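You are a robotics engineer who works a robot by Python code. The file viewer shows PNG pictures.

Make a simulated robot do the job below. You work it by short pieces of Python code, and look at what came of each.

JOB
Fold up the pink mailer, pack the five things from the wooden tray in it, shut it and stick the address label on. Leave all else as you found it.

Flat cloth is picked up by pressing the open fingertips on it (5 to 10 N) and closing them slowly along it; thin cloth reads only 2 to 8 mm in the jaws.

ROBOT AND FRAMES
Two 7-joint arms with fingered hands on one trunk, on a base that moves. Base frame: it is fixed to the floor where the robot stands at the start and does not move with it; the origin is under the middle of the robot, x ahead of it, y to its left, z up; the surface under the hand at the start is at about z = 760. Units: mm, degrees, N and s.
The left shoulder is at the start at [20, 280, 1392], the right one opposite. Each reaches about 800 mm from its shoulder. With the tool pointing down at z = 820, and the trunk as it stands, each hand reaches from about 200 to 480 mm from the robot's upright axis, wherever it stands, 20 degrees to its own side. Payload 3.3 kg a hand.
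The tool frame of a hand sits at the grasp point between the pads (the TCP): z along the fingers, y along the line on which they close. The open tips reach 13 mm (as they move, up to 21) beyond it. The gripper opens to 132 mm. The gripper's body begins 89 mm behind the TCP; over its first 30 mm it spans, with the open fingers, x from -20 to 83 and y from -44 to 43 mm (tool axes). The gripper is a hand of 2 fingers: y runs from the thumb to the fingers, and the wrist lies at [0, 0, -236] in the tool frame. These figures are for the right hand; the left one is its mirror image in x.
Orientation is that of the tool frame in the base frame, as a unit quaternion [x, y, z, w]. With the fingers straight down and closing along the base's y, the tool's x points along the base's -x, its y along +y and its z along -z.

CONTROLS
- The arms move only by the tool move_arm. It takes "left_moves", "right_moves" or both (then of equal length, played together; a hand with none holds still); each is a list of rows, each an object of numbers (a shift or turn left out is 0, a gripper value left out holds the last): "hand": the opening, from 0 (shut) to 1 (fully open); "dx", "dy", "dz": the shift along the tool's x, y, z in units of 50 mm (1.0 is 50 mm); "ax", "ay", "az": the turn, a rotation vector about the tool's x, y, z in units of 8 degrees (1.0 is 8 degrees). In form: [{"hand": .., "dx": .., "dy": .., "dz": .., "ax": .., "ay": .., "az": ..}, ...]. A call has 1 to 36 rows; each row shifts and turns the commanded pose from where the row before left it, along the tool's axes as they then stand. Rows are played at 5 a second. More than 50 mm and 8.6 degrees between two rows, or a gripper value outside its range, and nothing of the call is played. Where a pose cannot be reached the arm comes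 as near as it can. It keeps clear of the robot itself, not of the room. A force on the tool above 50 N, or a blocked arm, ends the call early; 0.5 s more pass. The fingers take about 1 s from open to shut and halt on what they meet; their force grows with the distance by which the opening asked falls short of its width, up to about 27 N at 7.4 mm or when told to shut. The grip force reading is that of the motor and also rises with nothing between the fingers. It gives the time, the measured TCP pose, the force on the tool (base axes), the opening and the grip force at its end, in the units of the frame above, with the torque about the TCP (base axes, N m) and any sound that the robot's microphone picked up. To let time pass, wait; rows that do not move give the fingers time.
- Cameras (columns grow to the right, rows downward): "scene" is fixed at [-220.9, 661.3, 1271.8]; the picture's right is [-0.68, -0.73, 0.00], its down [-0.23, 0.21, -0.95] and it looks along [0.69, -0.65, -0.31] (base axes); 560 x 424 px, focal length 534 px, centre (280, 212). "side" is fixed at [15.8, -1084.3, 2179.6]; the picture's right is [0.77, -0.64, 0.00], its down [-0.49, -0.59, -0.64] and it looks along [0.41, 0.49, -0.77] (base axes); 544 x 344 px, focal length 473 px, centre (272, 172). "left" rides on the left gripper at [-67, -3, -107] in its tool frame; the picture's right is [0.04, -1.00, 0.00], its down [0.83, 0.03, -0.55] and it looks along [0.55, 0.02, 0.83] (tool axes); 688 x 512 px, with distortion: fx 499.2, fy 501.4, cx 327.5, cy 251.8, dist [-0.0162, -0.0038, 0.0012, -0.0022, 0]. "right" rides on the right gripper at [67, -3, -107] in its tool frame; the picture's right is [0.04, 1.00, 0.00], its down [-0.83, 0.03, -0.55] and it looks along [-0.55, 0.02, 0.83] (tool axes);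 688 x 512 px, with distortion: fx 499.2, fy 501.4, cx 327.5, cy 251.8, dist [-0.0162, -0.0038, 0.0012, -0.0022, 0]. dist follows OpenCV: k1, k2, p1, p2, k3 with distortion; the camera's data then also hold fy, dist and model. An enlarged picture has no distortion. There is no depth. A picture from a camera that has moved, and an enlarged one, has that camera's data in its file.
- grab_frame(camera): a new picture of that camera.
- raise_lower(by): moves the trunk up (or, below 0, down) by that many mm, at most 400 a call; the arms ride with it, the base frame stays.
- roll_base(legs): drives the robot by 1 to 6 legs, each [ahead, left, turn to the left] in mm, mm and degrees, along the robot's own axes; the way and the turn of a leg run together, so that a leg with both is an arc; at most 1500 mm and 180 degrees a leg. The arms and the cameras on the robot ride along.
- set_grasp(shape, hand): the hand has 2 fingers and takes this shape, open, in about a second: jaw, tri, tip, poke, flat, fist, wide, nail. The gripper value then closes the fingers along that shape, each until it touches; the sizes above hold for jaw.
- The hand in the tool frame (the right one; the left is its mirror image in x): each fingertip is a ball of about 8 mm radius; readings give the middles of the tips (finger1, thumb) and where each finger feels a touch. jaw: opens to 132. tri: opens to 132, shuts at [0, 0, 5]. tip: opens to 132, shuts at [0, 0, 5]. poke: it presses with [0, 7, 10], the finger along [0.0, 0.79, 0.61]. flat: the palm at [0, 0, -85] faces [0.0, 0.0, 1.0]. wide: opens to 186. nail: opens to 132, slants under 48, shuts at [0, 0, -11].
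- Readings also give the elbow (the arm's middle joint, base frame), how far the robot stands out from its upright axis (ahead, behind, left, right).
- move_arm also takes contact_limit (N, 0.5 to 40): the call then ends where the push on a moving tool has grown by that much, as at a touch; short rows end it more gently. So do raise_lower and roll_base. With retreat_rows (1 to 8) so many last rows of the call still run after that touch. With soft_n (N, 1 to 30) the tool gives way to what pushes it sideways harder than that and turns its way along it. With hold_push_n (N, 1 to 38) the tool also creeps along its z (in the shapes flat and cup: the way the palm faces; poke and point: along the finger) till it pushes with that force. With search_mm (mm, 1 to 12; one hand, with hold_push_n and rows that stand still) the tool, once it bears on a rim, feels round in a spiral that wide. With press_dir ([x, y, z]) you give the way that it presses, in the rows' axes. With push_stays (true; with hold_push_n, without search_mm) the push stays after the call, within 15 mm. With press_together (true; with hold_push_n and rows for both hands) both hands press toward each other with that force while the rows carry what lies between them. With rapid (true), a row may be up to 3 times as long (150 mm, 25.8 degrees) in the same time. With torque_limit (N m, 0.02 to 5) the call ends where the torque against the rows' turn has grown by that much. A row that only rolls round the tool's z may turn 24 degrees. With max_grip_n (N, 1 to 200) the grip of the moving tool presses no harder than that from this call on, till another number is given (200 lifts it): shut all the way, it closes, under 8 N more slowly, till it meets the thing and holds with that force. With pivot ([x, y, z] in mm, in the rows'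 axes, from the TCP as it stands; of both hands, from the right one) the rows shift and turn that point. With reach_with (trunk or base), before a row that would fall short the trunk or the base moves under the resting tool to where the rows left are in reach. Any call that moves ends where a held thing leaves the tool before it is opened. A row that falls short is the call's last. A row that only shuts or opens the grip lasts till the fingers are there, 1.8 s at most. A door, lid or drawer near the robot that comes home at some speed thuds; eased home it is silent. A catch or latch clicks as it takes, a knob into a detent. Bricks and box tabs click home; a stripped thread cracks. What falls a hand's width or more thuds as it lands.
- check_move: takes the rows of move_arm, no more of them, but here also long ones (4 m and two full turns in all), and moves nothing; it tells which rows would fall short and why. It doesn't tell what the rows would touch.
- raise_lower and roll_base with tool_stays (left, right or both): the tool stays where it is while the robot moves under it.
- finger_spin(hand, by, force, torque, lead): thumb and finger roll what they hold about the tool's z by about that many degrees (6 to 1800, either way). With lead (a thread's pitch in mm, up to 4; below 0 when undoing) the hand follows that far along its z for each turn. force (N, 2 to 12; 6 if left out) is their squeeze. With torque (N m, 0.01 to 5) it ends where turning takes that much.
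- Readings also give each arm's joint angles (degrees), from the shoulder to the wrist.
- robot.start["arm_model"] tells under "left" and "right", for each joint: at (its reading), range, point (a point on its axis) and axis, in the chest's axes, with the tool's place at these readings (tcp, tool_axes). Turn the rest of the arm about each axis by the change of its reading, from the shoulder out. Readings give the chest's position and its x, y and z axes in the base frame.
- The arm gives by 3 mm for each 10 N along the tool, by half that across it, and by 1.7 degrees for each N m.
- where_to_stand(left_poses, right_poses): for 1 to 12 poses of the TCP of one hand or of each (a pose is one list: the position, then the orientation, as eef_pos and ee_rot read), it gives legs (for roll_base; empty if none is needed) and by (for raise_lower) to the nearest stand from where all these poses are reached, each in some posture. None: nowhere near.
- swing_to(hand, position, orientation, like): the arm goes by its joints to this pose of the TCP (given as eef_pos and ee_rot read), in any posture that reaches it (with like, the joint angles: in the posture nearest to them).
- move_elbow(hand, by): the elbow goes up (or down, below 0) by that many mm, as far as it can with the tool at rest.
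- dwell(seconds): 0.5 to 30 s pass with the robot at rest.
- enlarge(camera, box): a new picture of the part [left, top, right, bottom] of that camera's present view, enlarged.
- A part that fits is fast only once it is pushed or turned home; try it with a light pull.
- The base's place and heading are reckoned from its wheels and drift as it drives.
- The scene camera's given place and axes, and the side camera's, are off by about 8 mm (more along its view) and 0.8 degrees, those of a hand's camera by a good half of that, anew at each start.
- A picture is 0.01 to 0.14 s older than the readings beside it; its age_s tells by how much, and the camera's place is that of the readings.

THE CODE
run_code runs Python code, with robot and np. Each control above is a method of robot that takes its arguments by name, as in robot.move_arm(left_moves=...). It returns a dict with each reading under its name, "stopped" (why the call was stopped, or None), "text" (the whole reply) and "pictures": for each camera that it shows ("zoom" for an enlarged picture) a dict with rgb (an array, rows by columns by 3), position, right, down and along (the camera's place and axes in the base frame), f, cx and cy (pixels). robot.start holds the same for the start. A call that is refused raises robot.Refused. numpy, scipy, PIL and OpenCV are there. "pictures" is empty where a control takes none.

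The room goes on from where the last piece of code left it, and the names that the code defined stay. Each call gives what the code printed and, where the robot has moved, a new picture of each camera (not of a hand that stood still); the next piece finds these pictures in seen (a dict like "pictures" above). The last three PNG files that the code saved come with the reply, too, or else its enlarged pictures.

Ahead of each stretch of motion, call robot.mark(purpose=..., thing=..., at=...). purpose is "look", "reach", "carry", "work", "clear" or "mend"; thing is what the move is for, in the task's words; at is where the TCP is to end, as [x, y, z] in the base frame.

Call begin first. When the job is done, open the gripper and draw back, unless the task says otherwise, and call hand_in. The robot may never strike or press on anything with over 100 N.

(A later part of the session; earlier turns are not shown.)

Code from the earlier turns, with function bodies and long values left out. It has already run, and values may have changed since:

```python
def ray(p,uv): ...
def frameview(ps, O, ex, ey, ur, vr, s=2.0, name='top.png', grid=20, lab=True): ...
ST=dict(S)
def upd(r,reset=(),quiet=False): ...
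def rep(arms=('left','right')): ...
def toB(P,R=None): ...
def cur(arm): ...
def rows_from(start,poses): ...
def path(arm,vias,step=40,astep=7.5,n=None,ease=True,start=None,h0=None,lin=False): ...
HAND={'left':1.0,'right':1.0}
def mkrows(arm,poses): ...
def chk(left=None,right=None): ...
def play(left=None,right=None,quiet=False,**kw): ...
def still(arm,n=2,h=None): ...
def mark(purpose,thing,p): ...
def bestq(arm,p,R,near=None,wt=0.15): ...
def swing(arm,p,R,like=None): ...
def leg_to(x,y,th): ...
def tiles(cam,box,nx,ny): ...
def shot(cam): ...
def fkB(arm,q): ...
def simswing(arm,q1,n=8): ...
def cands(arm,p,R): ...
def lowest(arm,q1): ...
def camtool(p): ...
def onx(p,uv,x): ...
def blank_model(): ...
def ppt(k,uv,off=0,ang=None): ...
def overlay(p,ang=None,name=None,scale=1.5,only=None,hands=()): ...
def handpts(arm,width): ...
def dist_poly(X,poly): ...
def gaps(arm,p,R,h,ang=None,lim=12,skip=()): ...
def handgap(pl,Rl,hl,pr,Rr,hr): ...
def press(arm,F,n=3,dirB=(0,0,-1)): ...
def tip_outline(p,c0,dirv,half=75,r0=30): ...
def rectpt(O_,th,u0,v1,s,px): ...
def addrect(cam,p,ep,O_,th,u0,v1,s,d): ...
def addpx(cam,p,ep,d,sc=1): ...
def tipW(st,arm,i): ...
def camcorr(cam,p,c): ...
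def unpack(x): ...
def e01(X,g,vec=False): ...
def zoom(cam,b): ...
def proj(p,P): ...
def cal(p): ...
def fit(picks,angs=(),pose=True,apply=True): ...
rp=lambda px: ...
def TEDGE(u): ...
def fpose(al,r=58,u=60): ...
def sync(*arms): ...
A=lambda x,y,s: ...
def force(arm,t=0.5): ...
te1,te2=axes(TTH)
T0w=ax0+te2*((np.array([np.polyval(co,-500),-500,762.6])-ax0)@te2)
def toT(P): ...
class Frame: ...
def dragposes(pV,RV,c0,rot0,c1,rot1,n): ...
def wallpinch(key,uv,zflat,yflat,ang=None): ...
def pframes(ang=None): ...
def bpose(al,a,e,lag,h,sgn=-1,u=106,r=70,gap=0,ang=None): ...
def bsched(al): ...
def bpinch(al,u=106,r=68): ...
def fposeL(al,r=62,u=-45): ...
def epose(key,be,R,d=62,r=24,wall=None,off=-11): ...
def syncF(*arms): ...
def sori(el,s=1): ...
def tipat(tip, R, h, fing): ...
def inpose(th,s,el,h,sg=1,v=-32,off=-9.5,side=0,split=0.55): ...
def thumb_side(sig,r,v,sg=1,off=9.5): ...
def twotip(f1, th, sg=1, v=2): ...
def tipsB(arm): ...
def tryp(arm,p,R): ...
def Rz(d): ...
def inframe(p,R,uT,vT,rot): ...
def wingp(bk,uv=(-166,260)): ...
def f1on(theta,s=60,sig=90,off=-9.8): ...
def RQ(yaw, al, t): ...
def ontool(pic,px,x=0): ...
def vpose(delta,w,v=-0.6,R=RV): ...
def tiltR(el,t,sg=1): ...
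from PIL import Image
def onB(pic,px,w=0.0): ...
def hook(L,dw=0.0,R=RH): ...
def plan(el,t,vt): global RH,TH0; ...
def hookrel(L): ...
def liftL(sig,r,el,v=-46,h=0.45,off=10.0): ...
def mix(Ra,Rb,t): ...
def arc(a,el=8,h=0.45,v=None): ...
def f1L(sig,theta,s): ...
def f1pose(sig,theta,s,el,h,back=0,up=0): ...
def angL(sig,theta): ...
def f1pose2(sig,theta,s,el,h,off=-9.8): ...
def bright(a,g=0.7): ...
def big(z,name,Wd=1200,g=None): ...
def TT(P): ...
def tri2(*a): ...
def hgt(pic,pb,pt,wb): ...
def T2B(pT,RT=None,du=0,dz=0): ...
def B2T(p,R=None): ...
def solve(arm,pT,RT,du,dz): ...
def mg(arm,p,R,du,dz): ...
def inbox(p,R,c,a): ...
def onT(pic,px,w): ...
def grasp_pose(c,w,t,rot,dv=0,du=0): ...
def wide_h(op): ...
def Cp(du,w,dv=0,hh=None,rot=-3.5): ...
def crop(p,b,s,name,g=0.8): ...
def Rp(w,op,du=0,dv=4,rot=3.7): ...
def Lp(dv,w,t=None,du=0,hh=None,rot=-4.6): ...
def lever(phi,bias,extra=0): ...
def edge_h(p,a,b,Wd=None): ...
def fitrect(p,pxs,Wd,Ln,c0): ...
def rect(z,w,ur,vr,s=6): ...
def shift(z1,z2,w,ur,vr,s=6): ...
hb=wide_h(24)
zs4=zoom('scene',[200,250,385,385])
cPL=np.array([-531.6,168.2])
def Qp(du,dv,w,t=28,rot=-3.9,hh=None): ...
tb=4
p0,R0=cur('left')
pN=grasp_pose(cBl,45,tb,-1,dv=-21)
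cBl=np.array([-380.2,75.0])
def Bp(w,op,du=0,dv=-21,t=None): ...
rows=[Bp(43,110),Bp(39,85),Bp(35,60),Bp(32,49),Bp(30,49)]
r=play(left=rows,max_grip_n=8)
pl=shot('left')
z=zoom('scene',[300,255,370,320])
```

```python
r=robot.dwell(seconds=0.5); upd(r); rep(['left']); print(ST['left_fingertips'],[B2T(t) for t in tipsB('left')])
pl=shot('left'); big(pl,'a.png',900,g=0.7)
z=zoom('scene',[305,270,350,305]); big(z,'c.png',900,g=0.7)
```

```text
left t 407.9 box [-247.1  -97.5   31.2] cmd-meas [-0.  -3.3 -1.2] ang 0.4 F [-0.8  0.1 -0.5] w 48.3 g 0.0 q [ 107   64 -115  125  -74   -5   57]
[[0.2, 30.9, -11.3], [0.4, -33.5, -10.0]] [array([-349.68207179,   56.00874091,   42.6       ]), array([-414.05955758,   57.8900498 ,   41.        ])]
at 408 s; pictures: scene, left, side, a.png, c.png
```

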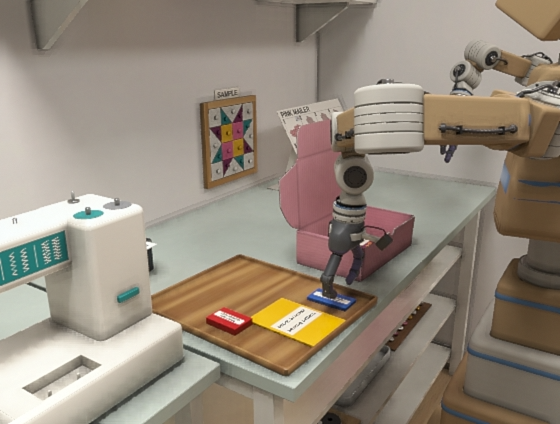

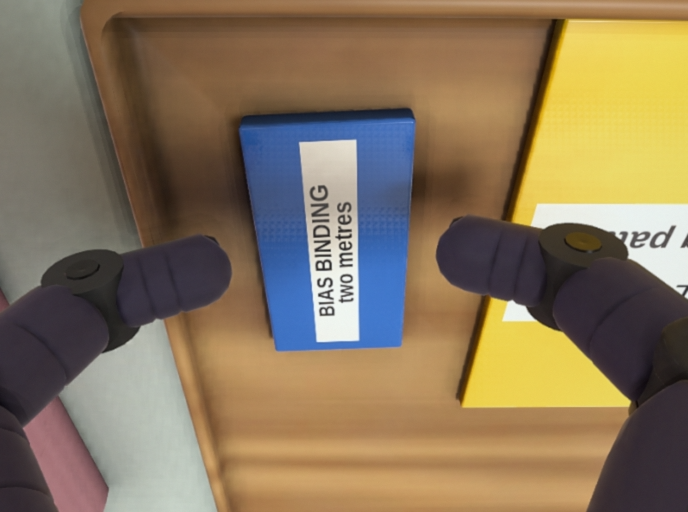

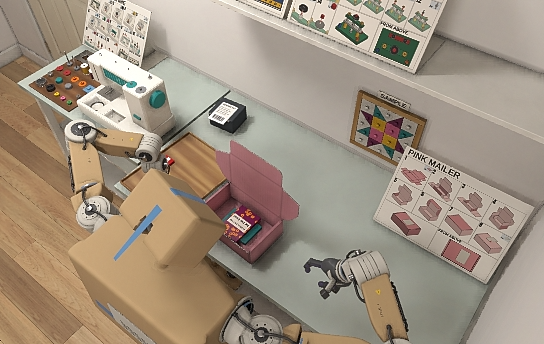

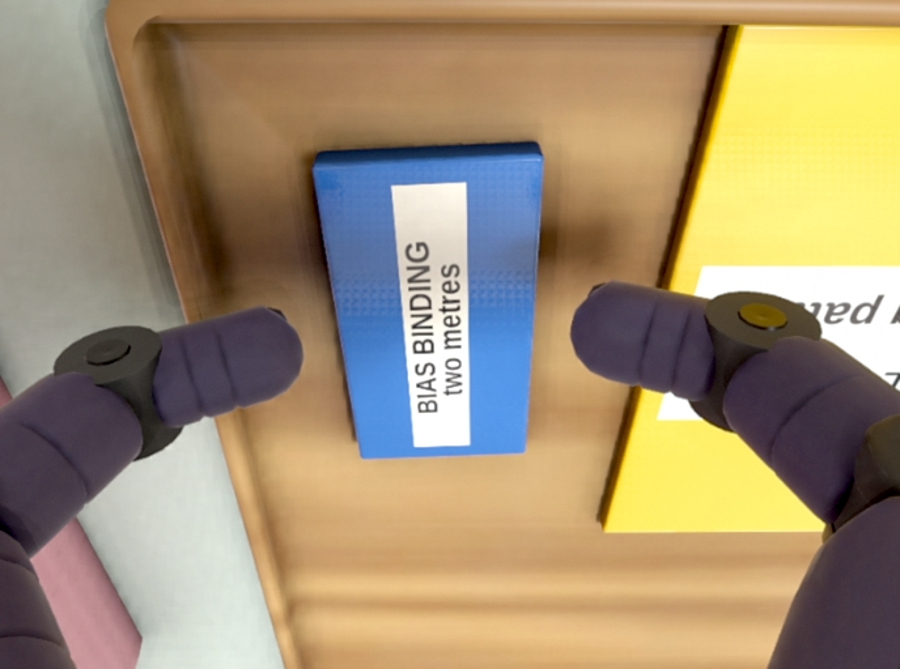

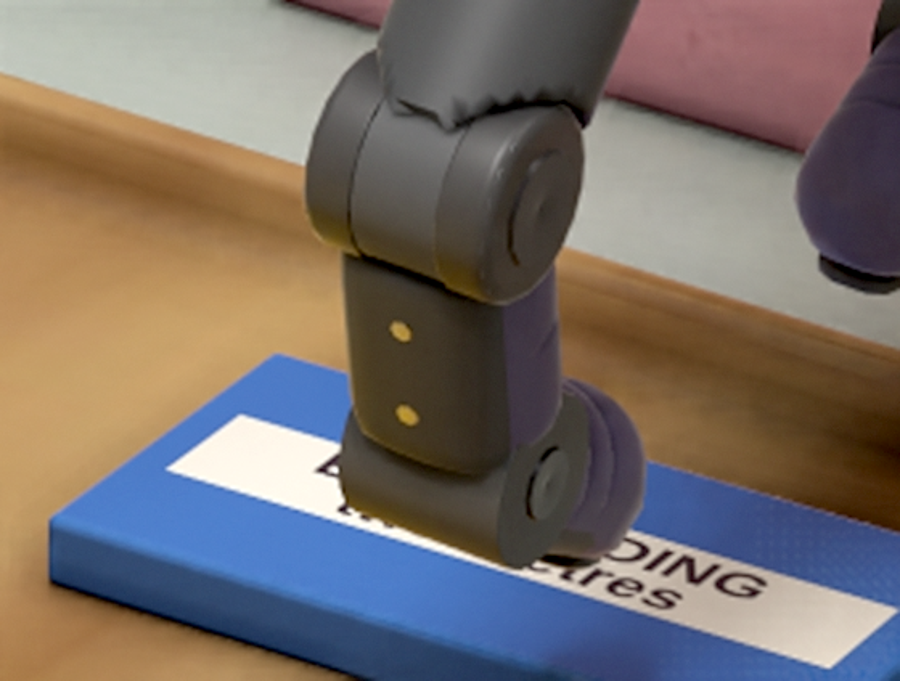

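```python
z1=zoom('left',[30,200,260,372]); z2=zoom('left',[420,180,650,352])
def toolview(z,x,yr,zr,s,name):
    p,R=z['tcp'][:2]
    im=frameview([z],p+R@[x,0,0],R[:,1],-R[:,2],yr,zr,s,None,5)
    a=bright(np.array(im),0.6); Image.fromarray(a).save(name)
toolview(z1,0,(15,85),(-10,40),14,'a.png'); toolview(z2,0,(-85,-15),(-10,40),14,'b.png')
pl=shot('left'); p,R=pl['tcp'][:2]
for px in ((80,270),(581,242)):
    d=R.T@ray(pl,px); o=R.T@(pl['position']-p)
    for x in (-9,-11,-13): print(px,x,np.round(o+d*(x-o[0])/d[0],1))
```

```text
(80, 270) -9 [ -9.   52.  -23.7]
(80, 270) -11 [-11.   50.2 -26.6]
(80, 270) -13 [-13.   48.4 -29.5]
(581, 242) -9 [ -9.  -52.9 -19.5]
(581, 242) -11 [-11.  -51.1 -22.6]
(581, 242) -13 [-13.  -49.4 -25.6]
at 408 s; pictures: a.png, b.png
```

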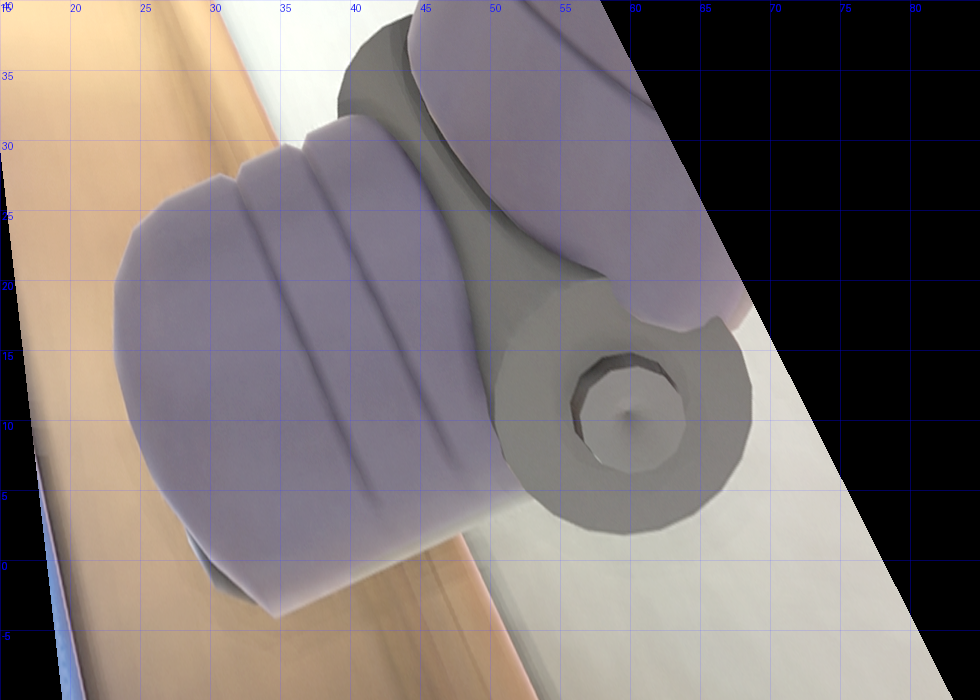

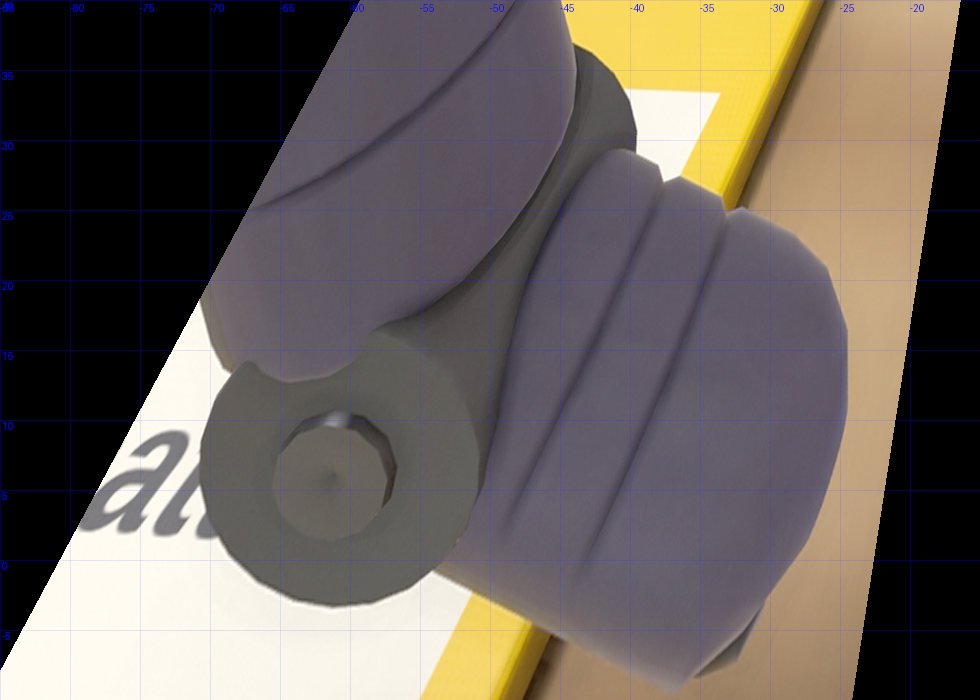

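```python
mark('reach','bias binding',Bp(3,49,-8)[0])
r=play(left=[Bp(20,49,0,-22),Bp(11,49,0,-22)]); rep(['left'])
r=play(left=[Bp(7.2,49,0,-22)],contact_limit=2.5); rep(['left']); print(ST['left_touch'],[B2T(t) for t in tipsB('left')])
r=play(left=[Bp(7.0,49,-4,-22),Bp(6.5,49,-8,-22),Bp(6.0,49,-11,-22),Bp(5.5,49,-9,-22)]); rep(['left']); print(ST['left_touch'],[B2T(t) for t in tipsB('left')])
pl=shot('left'); frameview([cal(pl)],T0w+[0,0,12.3],te1,te2,(-470,-310),(-10,140),5,'a.png',10)
```

```text
left joints allow a turn about the tool's z of: [230.0, -110.0]
left t 408.7 box [-245.4 -100.    12.1] cmd-meas [-1.7 -1.8 -1.1] ang 0.3 F [ 0.4 -0.2 -0.1] w 49.2 g 0.0 q [ 104   63 -116  124  -71   -8   56]
left joints allow a turn about the tool's z of: [230.0, -110.0]
left t 409.3 box [-246.2  -98.7    9.4] cmd-meas [-0.9 -3.1 -2.2] ang 0.3 F [ 0.  -0.8 -0.1] w 49.2 g 0.1 q [ 103   63 -116  123  -71   -8   56]
[[-0.6, 23.8, 5.6], [0.8, -24.0, 4.0]] [array([-348.34572183,   54.45176667,   19.7       ]), array([-412.74401986,   55.8335089 ,   19.6       ])]
left joints allow a turn about the tool's z of: [220.0, -120.0]
left t 411.0 box [-255.9 -100.7    7.1] cmd-meas [-0.2 -1.2 -1.6] ang 0.3 F [-0.2 -0.1 -0.1] w 49.2 g 0.0 q [ 103   65 -116  122  -71   -8   53]
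[[-0.6, 23.8, 5.6], [0.8, -24.0, 4.0]] [array([-358.12472648,   52.757344  ,   17.4       ]), array([-422.51886205,   54.23899956,   17.3       ])]
at 411 s; pictures: scene, left, side, a.png
```

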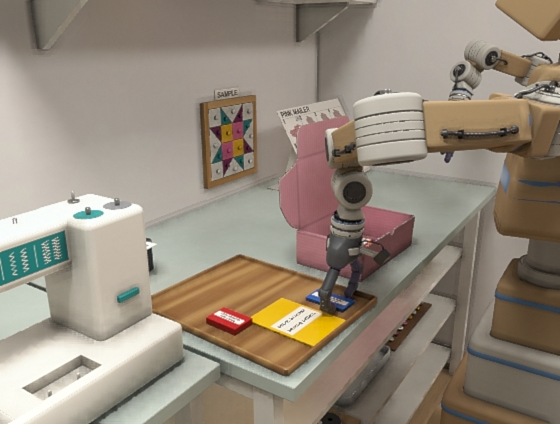

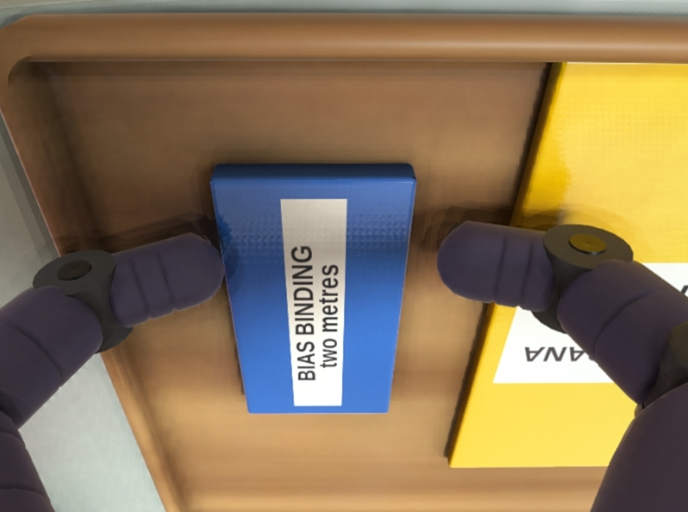

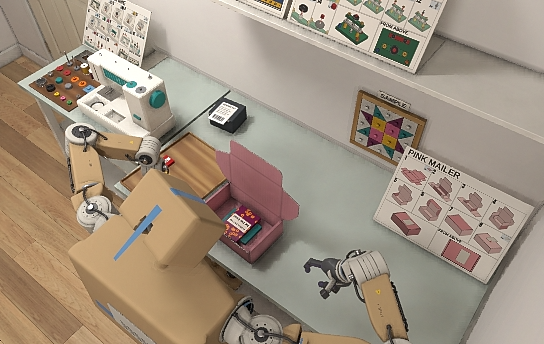

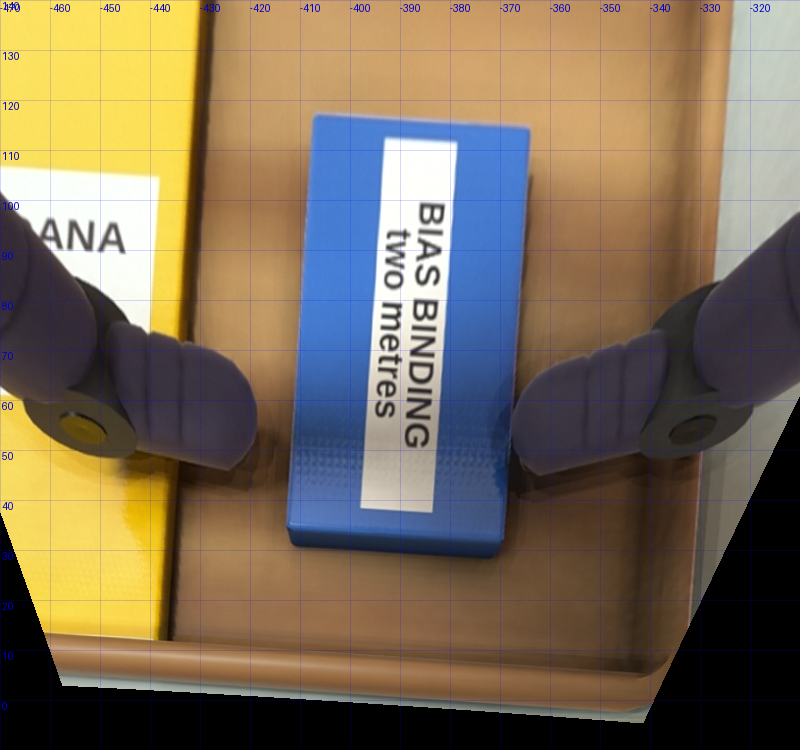

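```python
def Bp(w,op,du=0,dv=-22,t=None,rot=-3.3): 
    p,R=grasp_pose(cBl,w,tb if t is None else t,-1.2,dv=dv,du=du); return (p,grasp_pose(cBl,w,tb if t is None else t,rot)[1],op/132.)
ST.pop('left_touch',None)
r=play(left=[Bp(3.5,49,-7),Bp(1.0,49,-6.5),Bp(-1.5,49,-6.5)],contact_limit=2.5); rep(['left']); print(ST.get('left_touch'),ST['left_fingertips'],[B2T(t) for t in tipsB('left')])
p,R=cur('left')
r=play(left=[(p,R,49/132.)]*2+[(p,R,0.0)]*3,hold_push_n=4,max_grip_n=7); rep(['left']); print(ST.get('left_touch'),ST['left_fingertips'],[B2T(t) for t in tipsB('left')])
plB0=shot('left')
z=zoom('scene',[305,275,360,315]); big(z,'c.png',900,g=0.7)
```

```text
STOPPED: stopped in row 3 (left hand): the force on the tool changed by as much as was asked; the commanded pose now lies on the row's line, as far along as the tool got
left joints allow a turn about the tool's z of: [220.0, -120.0]|stopped in row 3 (left hand): the force on the tool changed by as much as was asked; the commanded pose now lies on the row's line, as far along as the tool got
left t 412.4 box [-253.4  -99.9    2.3] cmd-meas [0. 0. 0.] ang 0.0 F [-0.2  0.7  1.6] w 49.2 g 0.0 q [ 102   64 -116  122  -70   -9   51]
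[[-5.3, 27.9, -2.1], [-3.6, -30.8, -3.6]] [[-0.2, 31.4, -10.2], [-0.3, -33.0, -10.4]] [array([-355.63521805,   52.45345617,   12.6       ]), array([-419.93777981,   56.13320505,   12.5       ])]
left joints allow a turn about the tool's z of: [220.0, -120.0]
left t 413.8 box [-254.8 -100.2    0.3] cmd-meas [0. 0. 0.] ang 0.0 F [ 0.1 -0.4  0.7] w 41.3 g 6.7 q [ 102   64 -116  122  -70   -9   51]
[[-0.5, 24.2, -9.8], [0.5, -25.2, -9.5]] [[-0.5, 28.6, -11.3], [0.3, -28.3, -10.7]] [array([-359.86071515,   51.9288856 ,   11.6       ]), array([-416.63231494,   56.19567098,   10.9       ])]
at 414 s; pictures: scene, left, side, c.png
```

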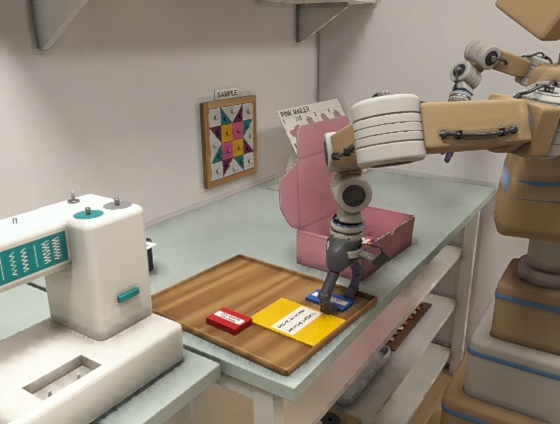

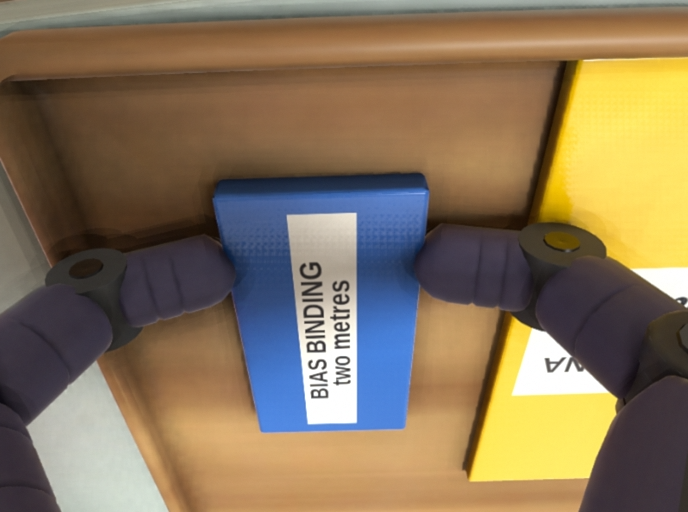

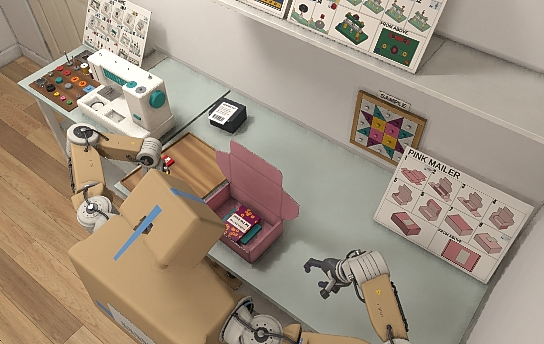

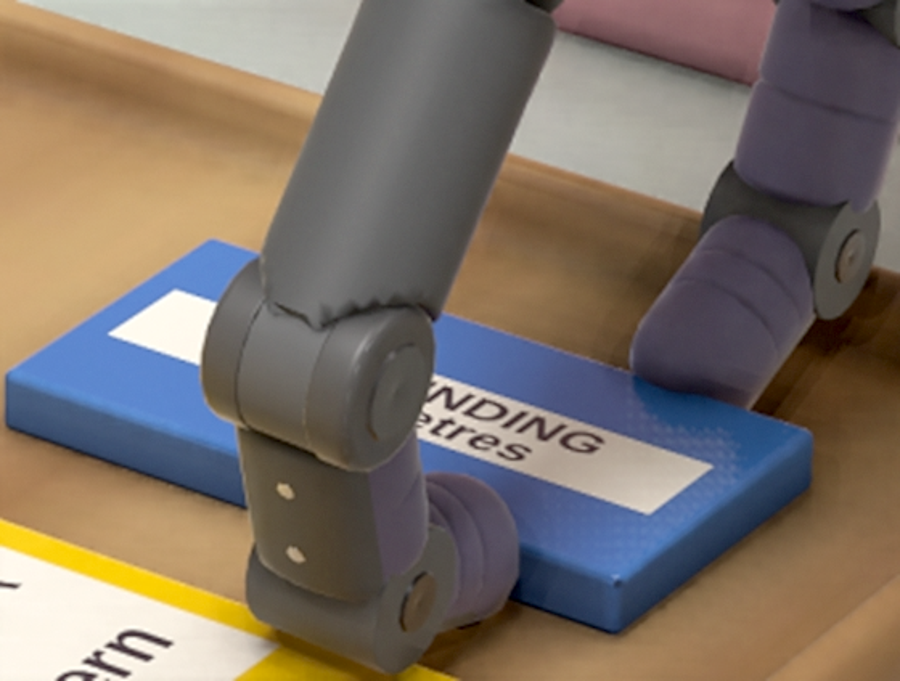

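```python
p,R=cur('left'); wB=p[2]
mark('carry','bias binding',p+[0,0,16])
r=play(left=[(p+[0,0,6],R,0.0),(p+[0,0,14],R,0.0)]); rep(['left']); print(ST.get('left_touch'),ST['left_fingertips'])
plB1=shot('left')
```

```text
left joints allow a turn about the tool's z of: [220.0, -120.0]
left t 414.6 box [-253.6 -102.7   13.4] cmd-meas [-1.2  2.5  0.9] ang 0.0 F [-0.2  0.   0.4] w 41.1 g 7.2 q [ 104   65 -116  123  -72   -8   52]
[[0.1, 22.7, -10.8], [-0.2, -21.7, -11.2]] [[-0.5, 28.6, -11.3], [0.3, -28.3, -10.7]]
at 415 s; pictures: scene, left, side
```

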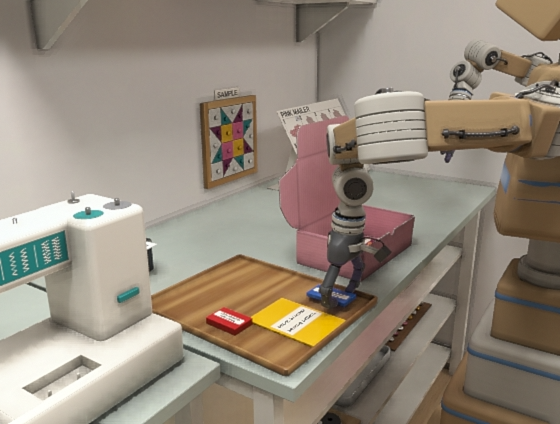

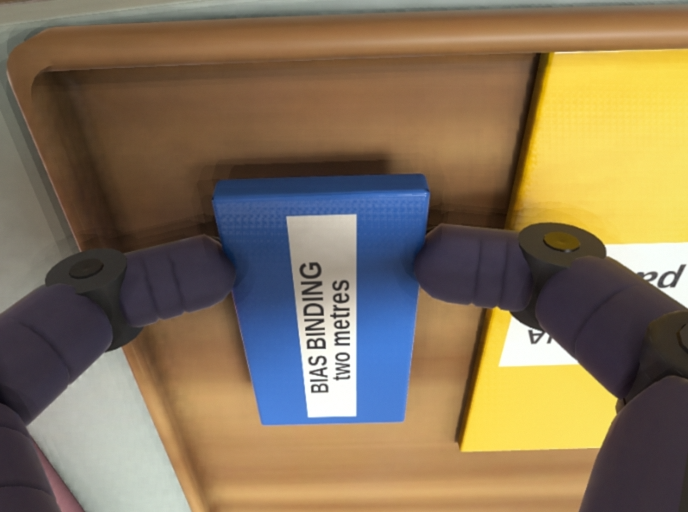

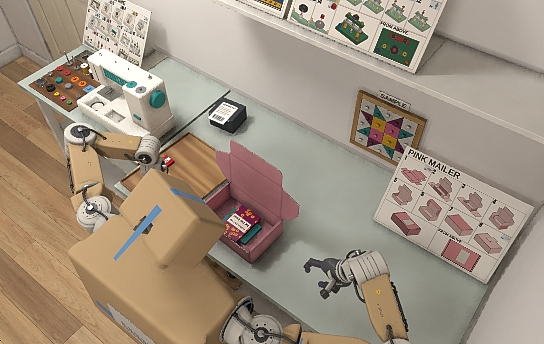

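```python
rotP=-3.9; O_P=cPL-147*np.array([np.sin(np.radians(3.9)),np.cos(np.radians(3.9))])
R2=lambda a: Rz(a)[:2,:2]
rotB=rotP+13; Kh=np.array([-21.7,-21.2]); w0=1.0
def Kp(X,Y,H,rot=None):
    rot=rotB if rot is None else rot
    c=O_P+R2(rotP)@np.array([X,Y])-R2(rot)@Kh
    return grasp_pose(c,w0+H,tb,rot)+(0.0,)
p,R=cur('left')
rows=path('left',[(p+[-6,30,5],R,0.0),Kp(85,135,17,rot=4),Kp(48,153,12),Kp(44,153,3.5)],step=30)
mark('carry','bias binding (as a lifter for the sewing pattern)',rows[-1][0])
r=play(left=rows+[Kp(44,153,1.5)],max_grip_n=12); rep(['left']); print(ST.get('left_touch'))
pl=shot('left'); frameview([cal(pl)],T0w+[0,0,7.3],te1,te2,(-570,-400),(120,240),6,'a.png',10)
z=zoom('scene',[210,275,300,335]); big(z,'c.png',900,g=0.8)
```

```text
left joints allow a turn about the tool's z of: [210.0, -150.0]
left t 416.7 box [-341.4   36.8    3.9] cmd-meas [-0.1  0.1 -1.4] ang 0.4 F [ 0.8 -0.4  0.3] w 40.2 g 12.3 q [ 100   48 -118   71  -66    9   32]
[[0.7, 23.6, -9.2], [0.1, -22.0, -10.6]]
at 417 s; pictures: scene, left, side, a.png, c.png
```

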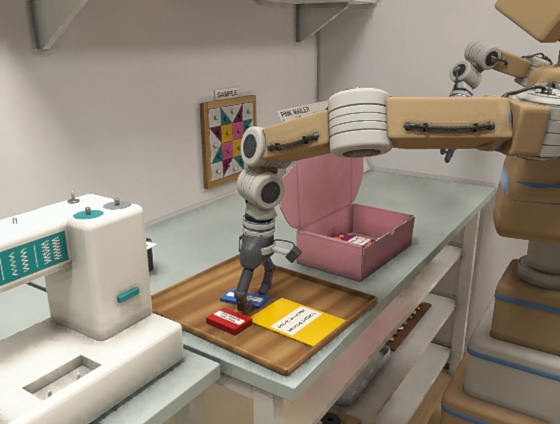

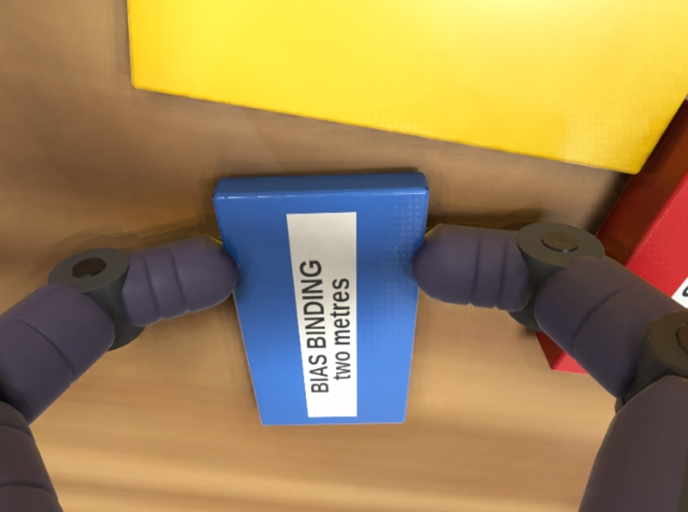

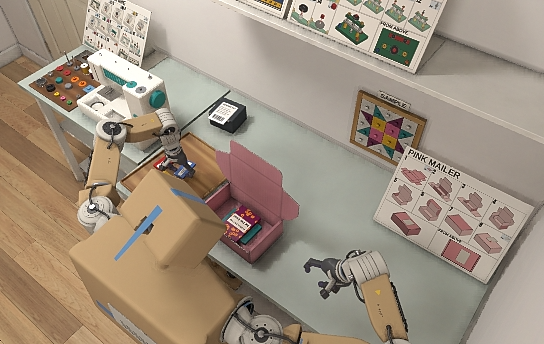

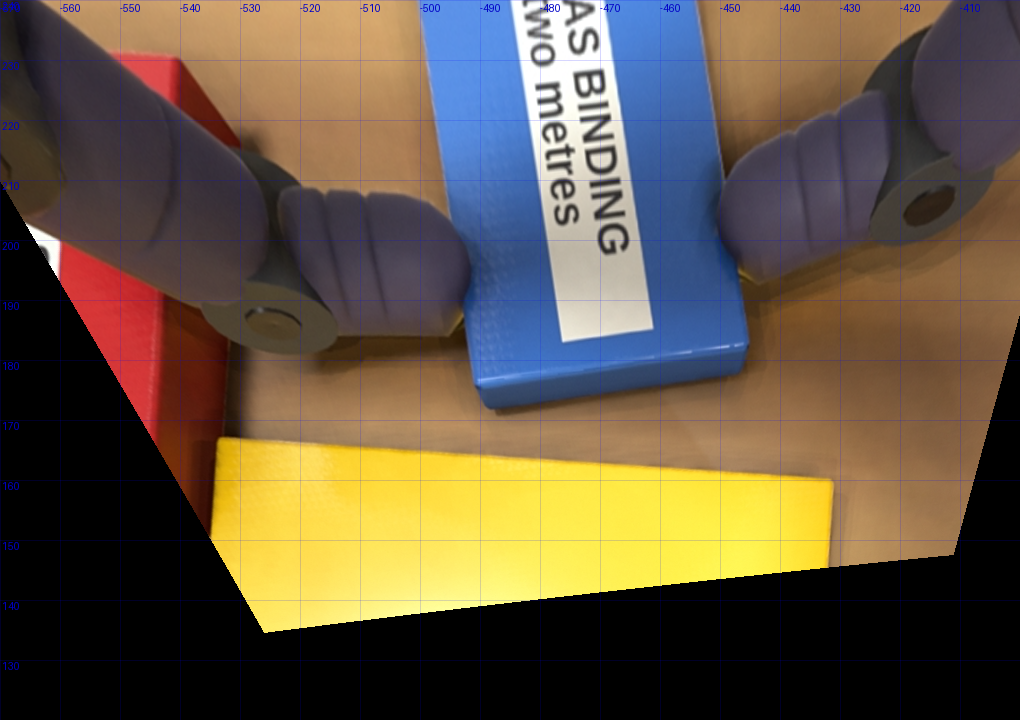

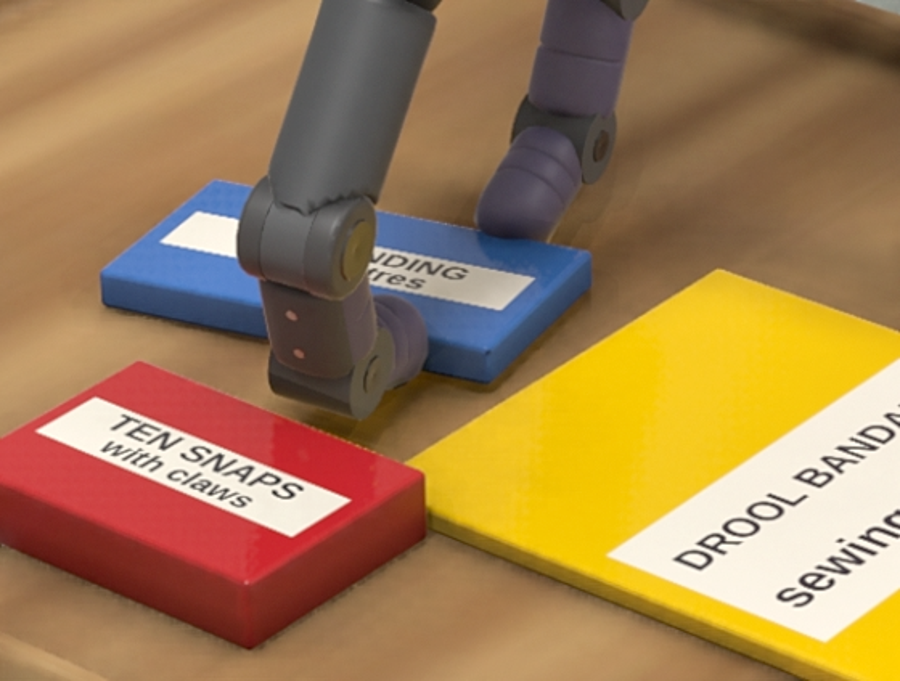

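```python
mark('work','sewing pattern',Kp(44,146.5,-0.8)[0])
r=play(left=[Kp(44,150,0),Kp(44,147.5,-0.9),Kp(44,146.8,-0.9)],max_grip_n=15); rep(['left']); print(ST.get('left_touch'))
pl=shot('left'); frameview([cal(pl)],T0w+[0,0,7.3],te1,te2,(-545,-425),(140,220),8,'a.png',10)
```

```text
left joints allow a turn about the tool's z of: [210.0, -150.0]
left t 417.7 box [-340.7   31.1    2.4] cmd-meas [-1.  -0.3 -2.3] ang 0.5 F [-0.1  0.8  1.1] w 39.8 g 15.4 q [ 100   50 -118   74  -66    8   33]
[[-0.9, 23.9, -9.5], [-0.2, -21.0, -9.0]]
at 418 s; pictures: scene, left, side, a.png
```

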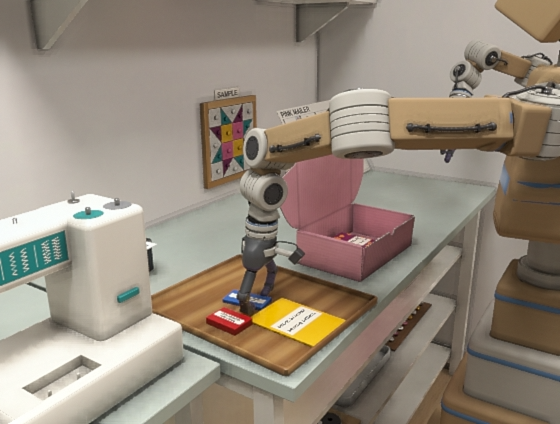

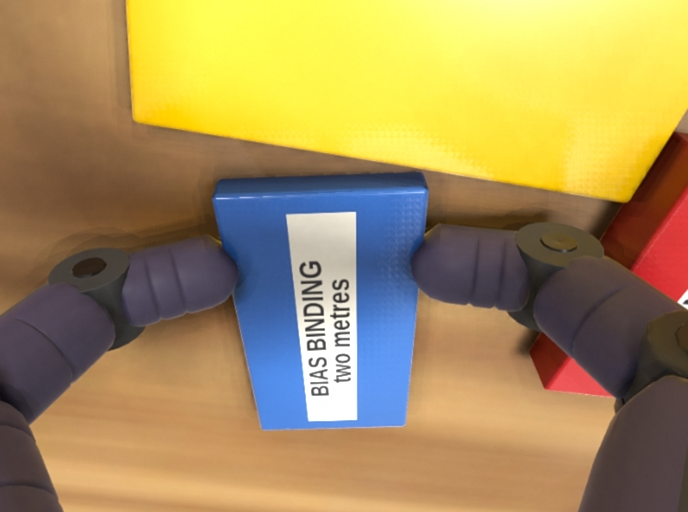

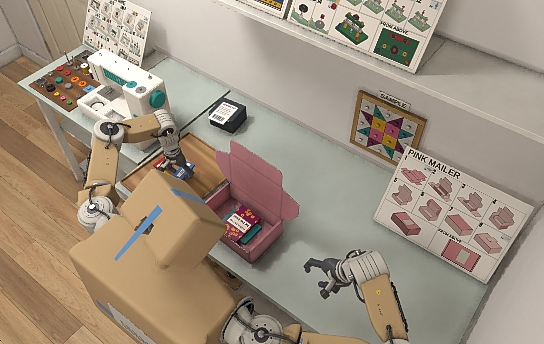

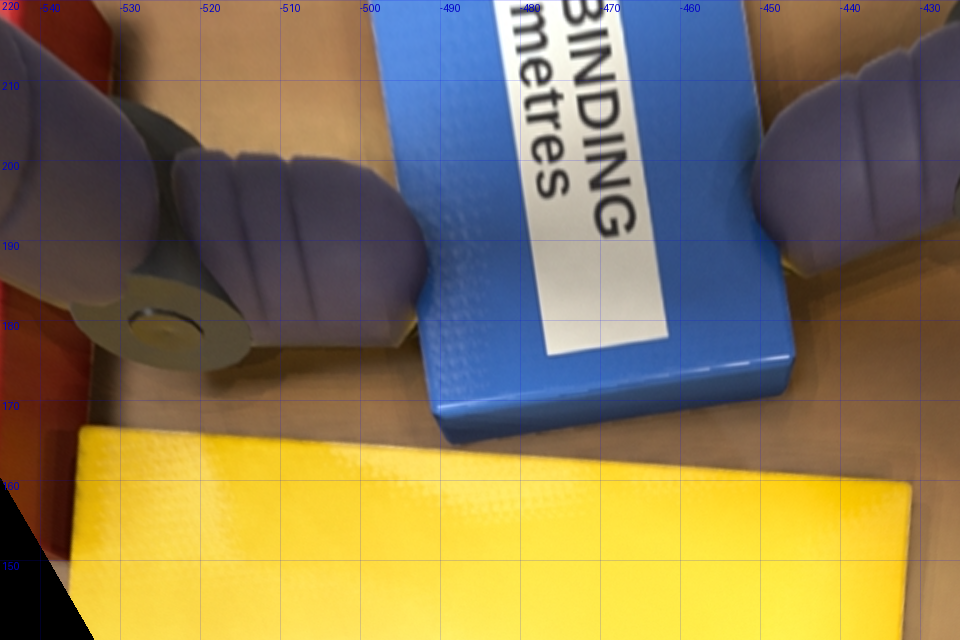

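```python
X0,Y0=44.5,145.3; ell=np.hypot(X0,Y0); b0=np.arctan2(X0,Y0)
def hop(bias,H,al):
    rr=np.sqrt(ell**2-max(H-2,0)**2)-bias; b=b0-np.radians(al)
    return Kp(rr*np.sin(b),rr*np.cos(b),H)
seq=[(0.5,-1.8,0),(2.8,-0.8,0),(5.2,6,0),(7.6,13.5,0),(10,19.5,0.6),(12.3,22,6),(14.5,21.5,13)]
rows=[hop(*s) for s in seq]
mark('work','sewing pattern',rows[-1][0])
r=play(left=rows); rep(['left']); print(ST.get('left_touch'))
zs5=zoom('scene',[200,250,385,385]); big(zs5,'c.png',1100,g=0.9)
print('pattern',shift(zs4,zs5,7.3,(-555,-432),(55,150)))
```

```text
left joints allow a turn about the tool's z of: [210.0, -150.0]
left t 419.6 box [-374.9   21.4   20.8] cmd-meas [-1.5 -0.7  1.7] ang 0.5 F [ 0.1 -1.2 -0.1] w 39.0 g 14.7 q [ 103   54 -118   71  -69   10   26]
[[-0.1, 24.0, -3.8], [0.6, -21.4, -5.9]]
pattern [-5.66 -6.2 ]
at 420 s; pictures: scene, left, side, c.png
```

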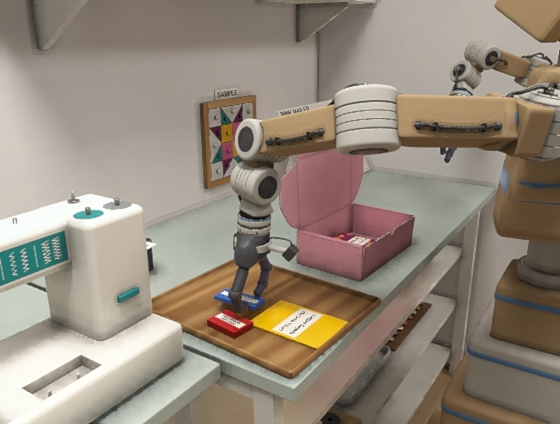

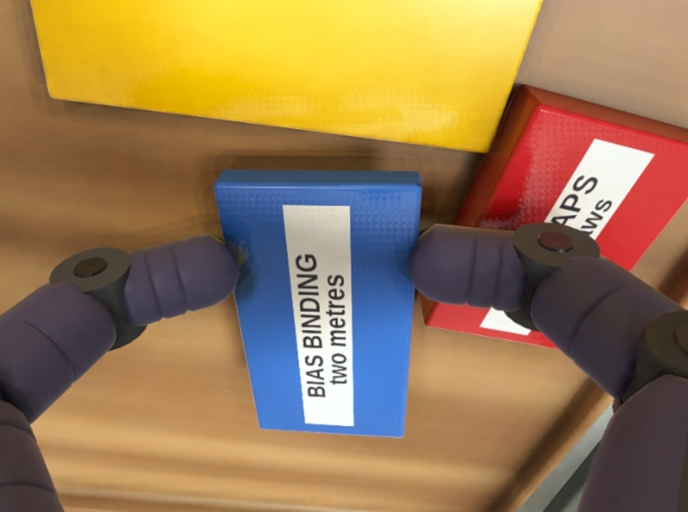

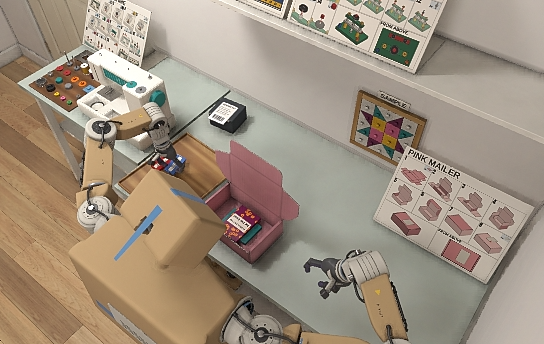

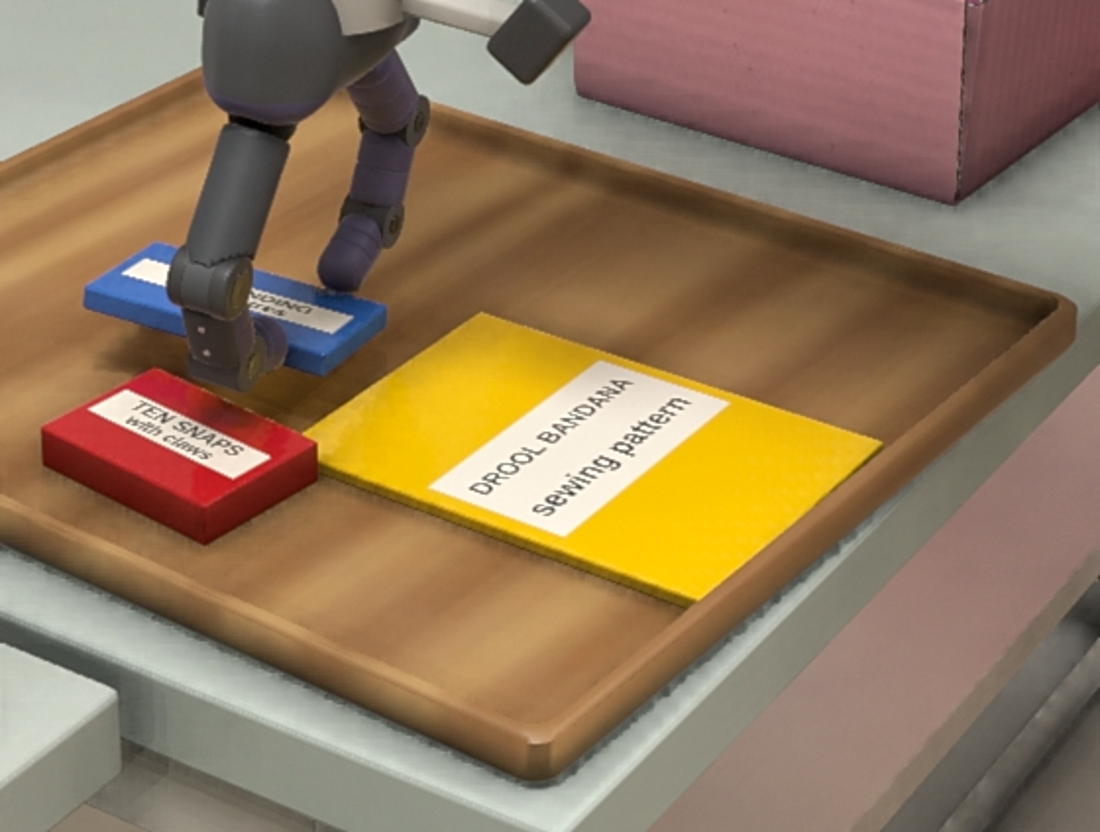

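```python
frameview([cal(zs5)],T0w+[0,0,7.3],te1,te2,(-640,-300),(-30,240),3.5,'a.png',20)
pl=shot('left'); frameview([cal(pl)],T0w+[0,0,7.3],te1,te2,(-600,-400),(110,240),5,'b.png',10)
print('tray corner',shift(zs4,zs5,12.3,(-645,-590),(-5,50)), shift(zs4,zs5,12.3,(-380,-320),(-15,40)))
```

```text
tray corner [-2.11 -9.07] [-0.42 -0.38]
at 420 s; pictures: a.png, b.png
```

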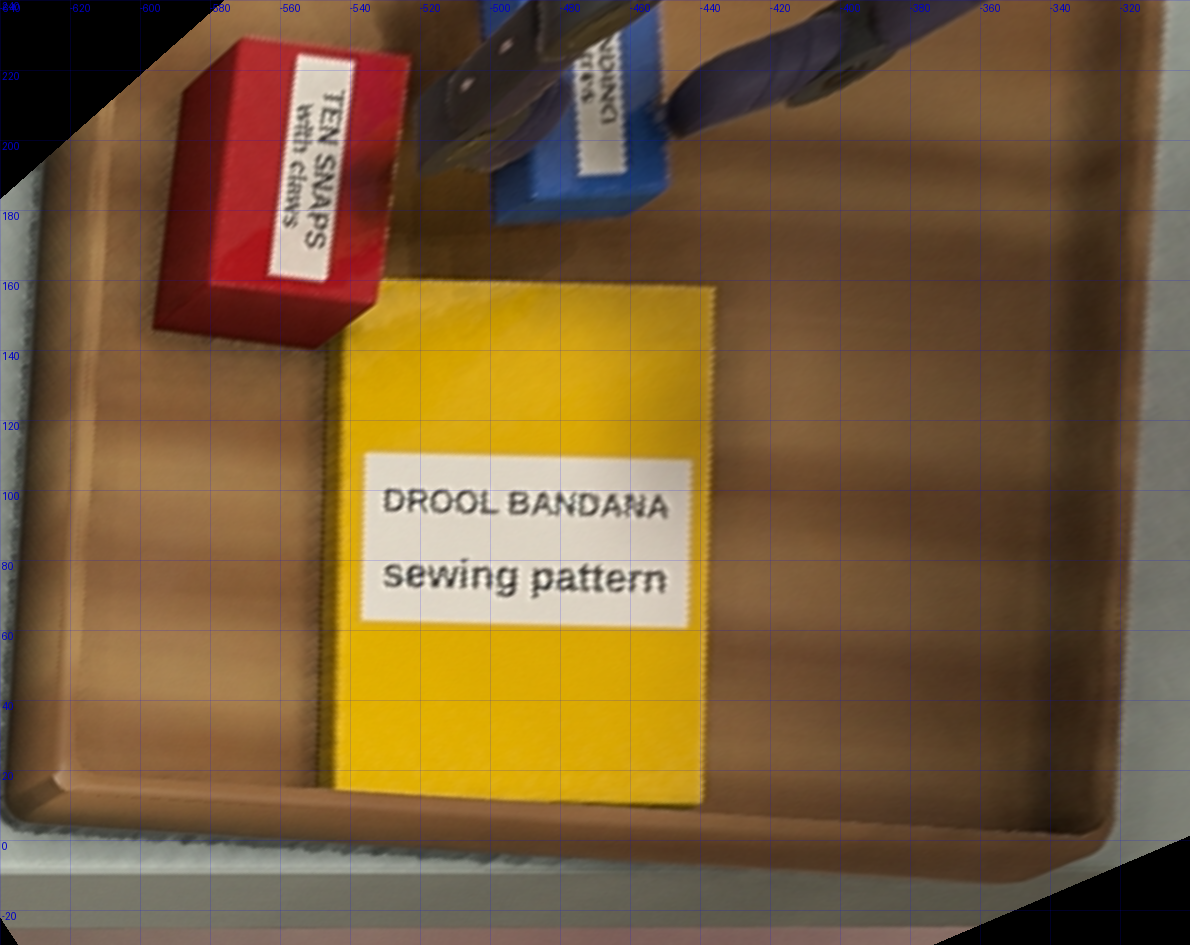

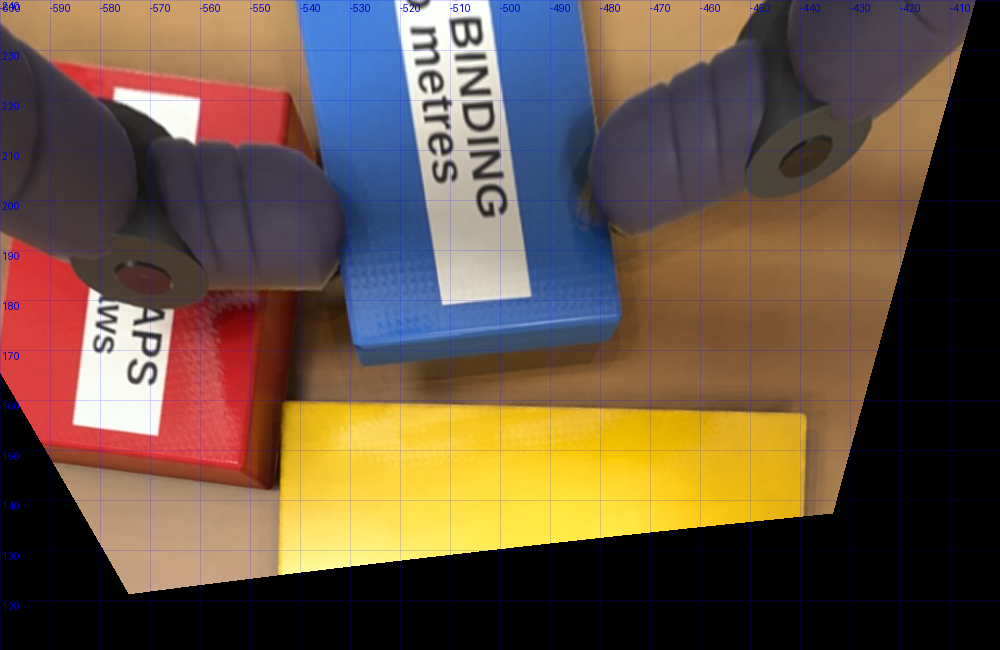

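```python
def Np(u,v,w,op=0,rot=-3,t=None): return grasp_pose([u,v],w,tb if t is None else t,rot)+(op/132.,)
sync('left')
rows=path('left',[Np(-470,180,17,rot=6),Np(-415,164,13,rot=-1),Np(-398,154,7.5)],step=30)
mark('mend','bias binding (as a prop for the sewing pattern)',Np(-398,154,3)[0])
r=play(left=rows+[Np(-398,154,4.5),Np(-398,154,3.5)],max_grip_n=8); rep(['left']); print(ST.get('left_touch'))
pl=shot('left'); frameview([cal(pl)],T0w+[0,0,7.3],te1,te2,(-480,-320),(100,240),6,'b.png',10)
```

```text
left joints allow a turn about the tool's z of: [220.0, -140.0]
left t 421.3 box [-269.1   -2.     5. ] cmd-meas [ 0.5  0.4 -1.5] ang 0.5 F [0.4 0.7 4. ] w 39.3 g 7.6 q [ 101   51 -115   94  -68    1   39]
[[0.9, 24.2, -4.6], [0.7, -21.3, -7.5]]
at 421 s; pictures: scene, left, side, b.png
```

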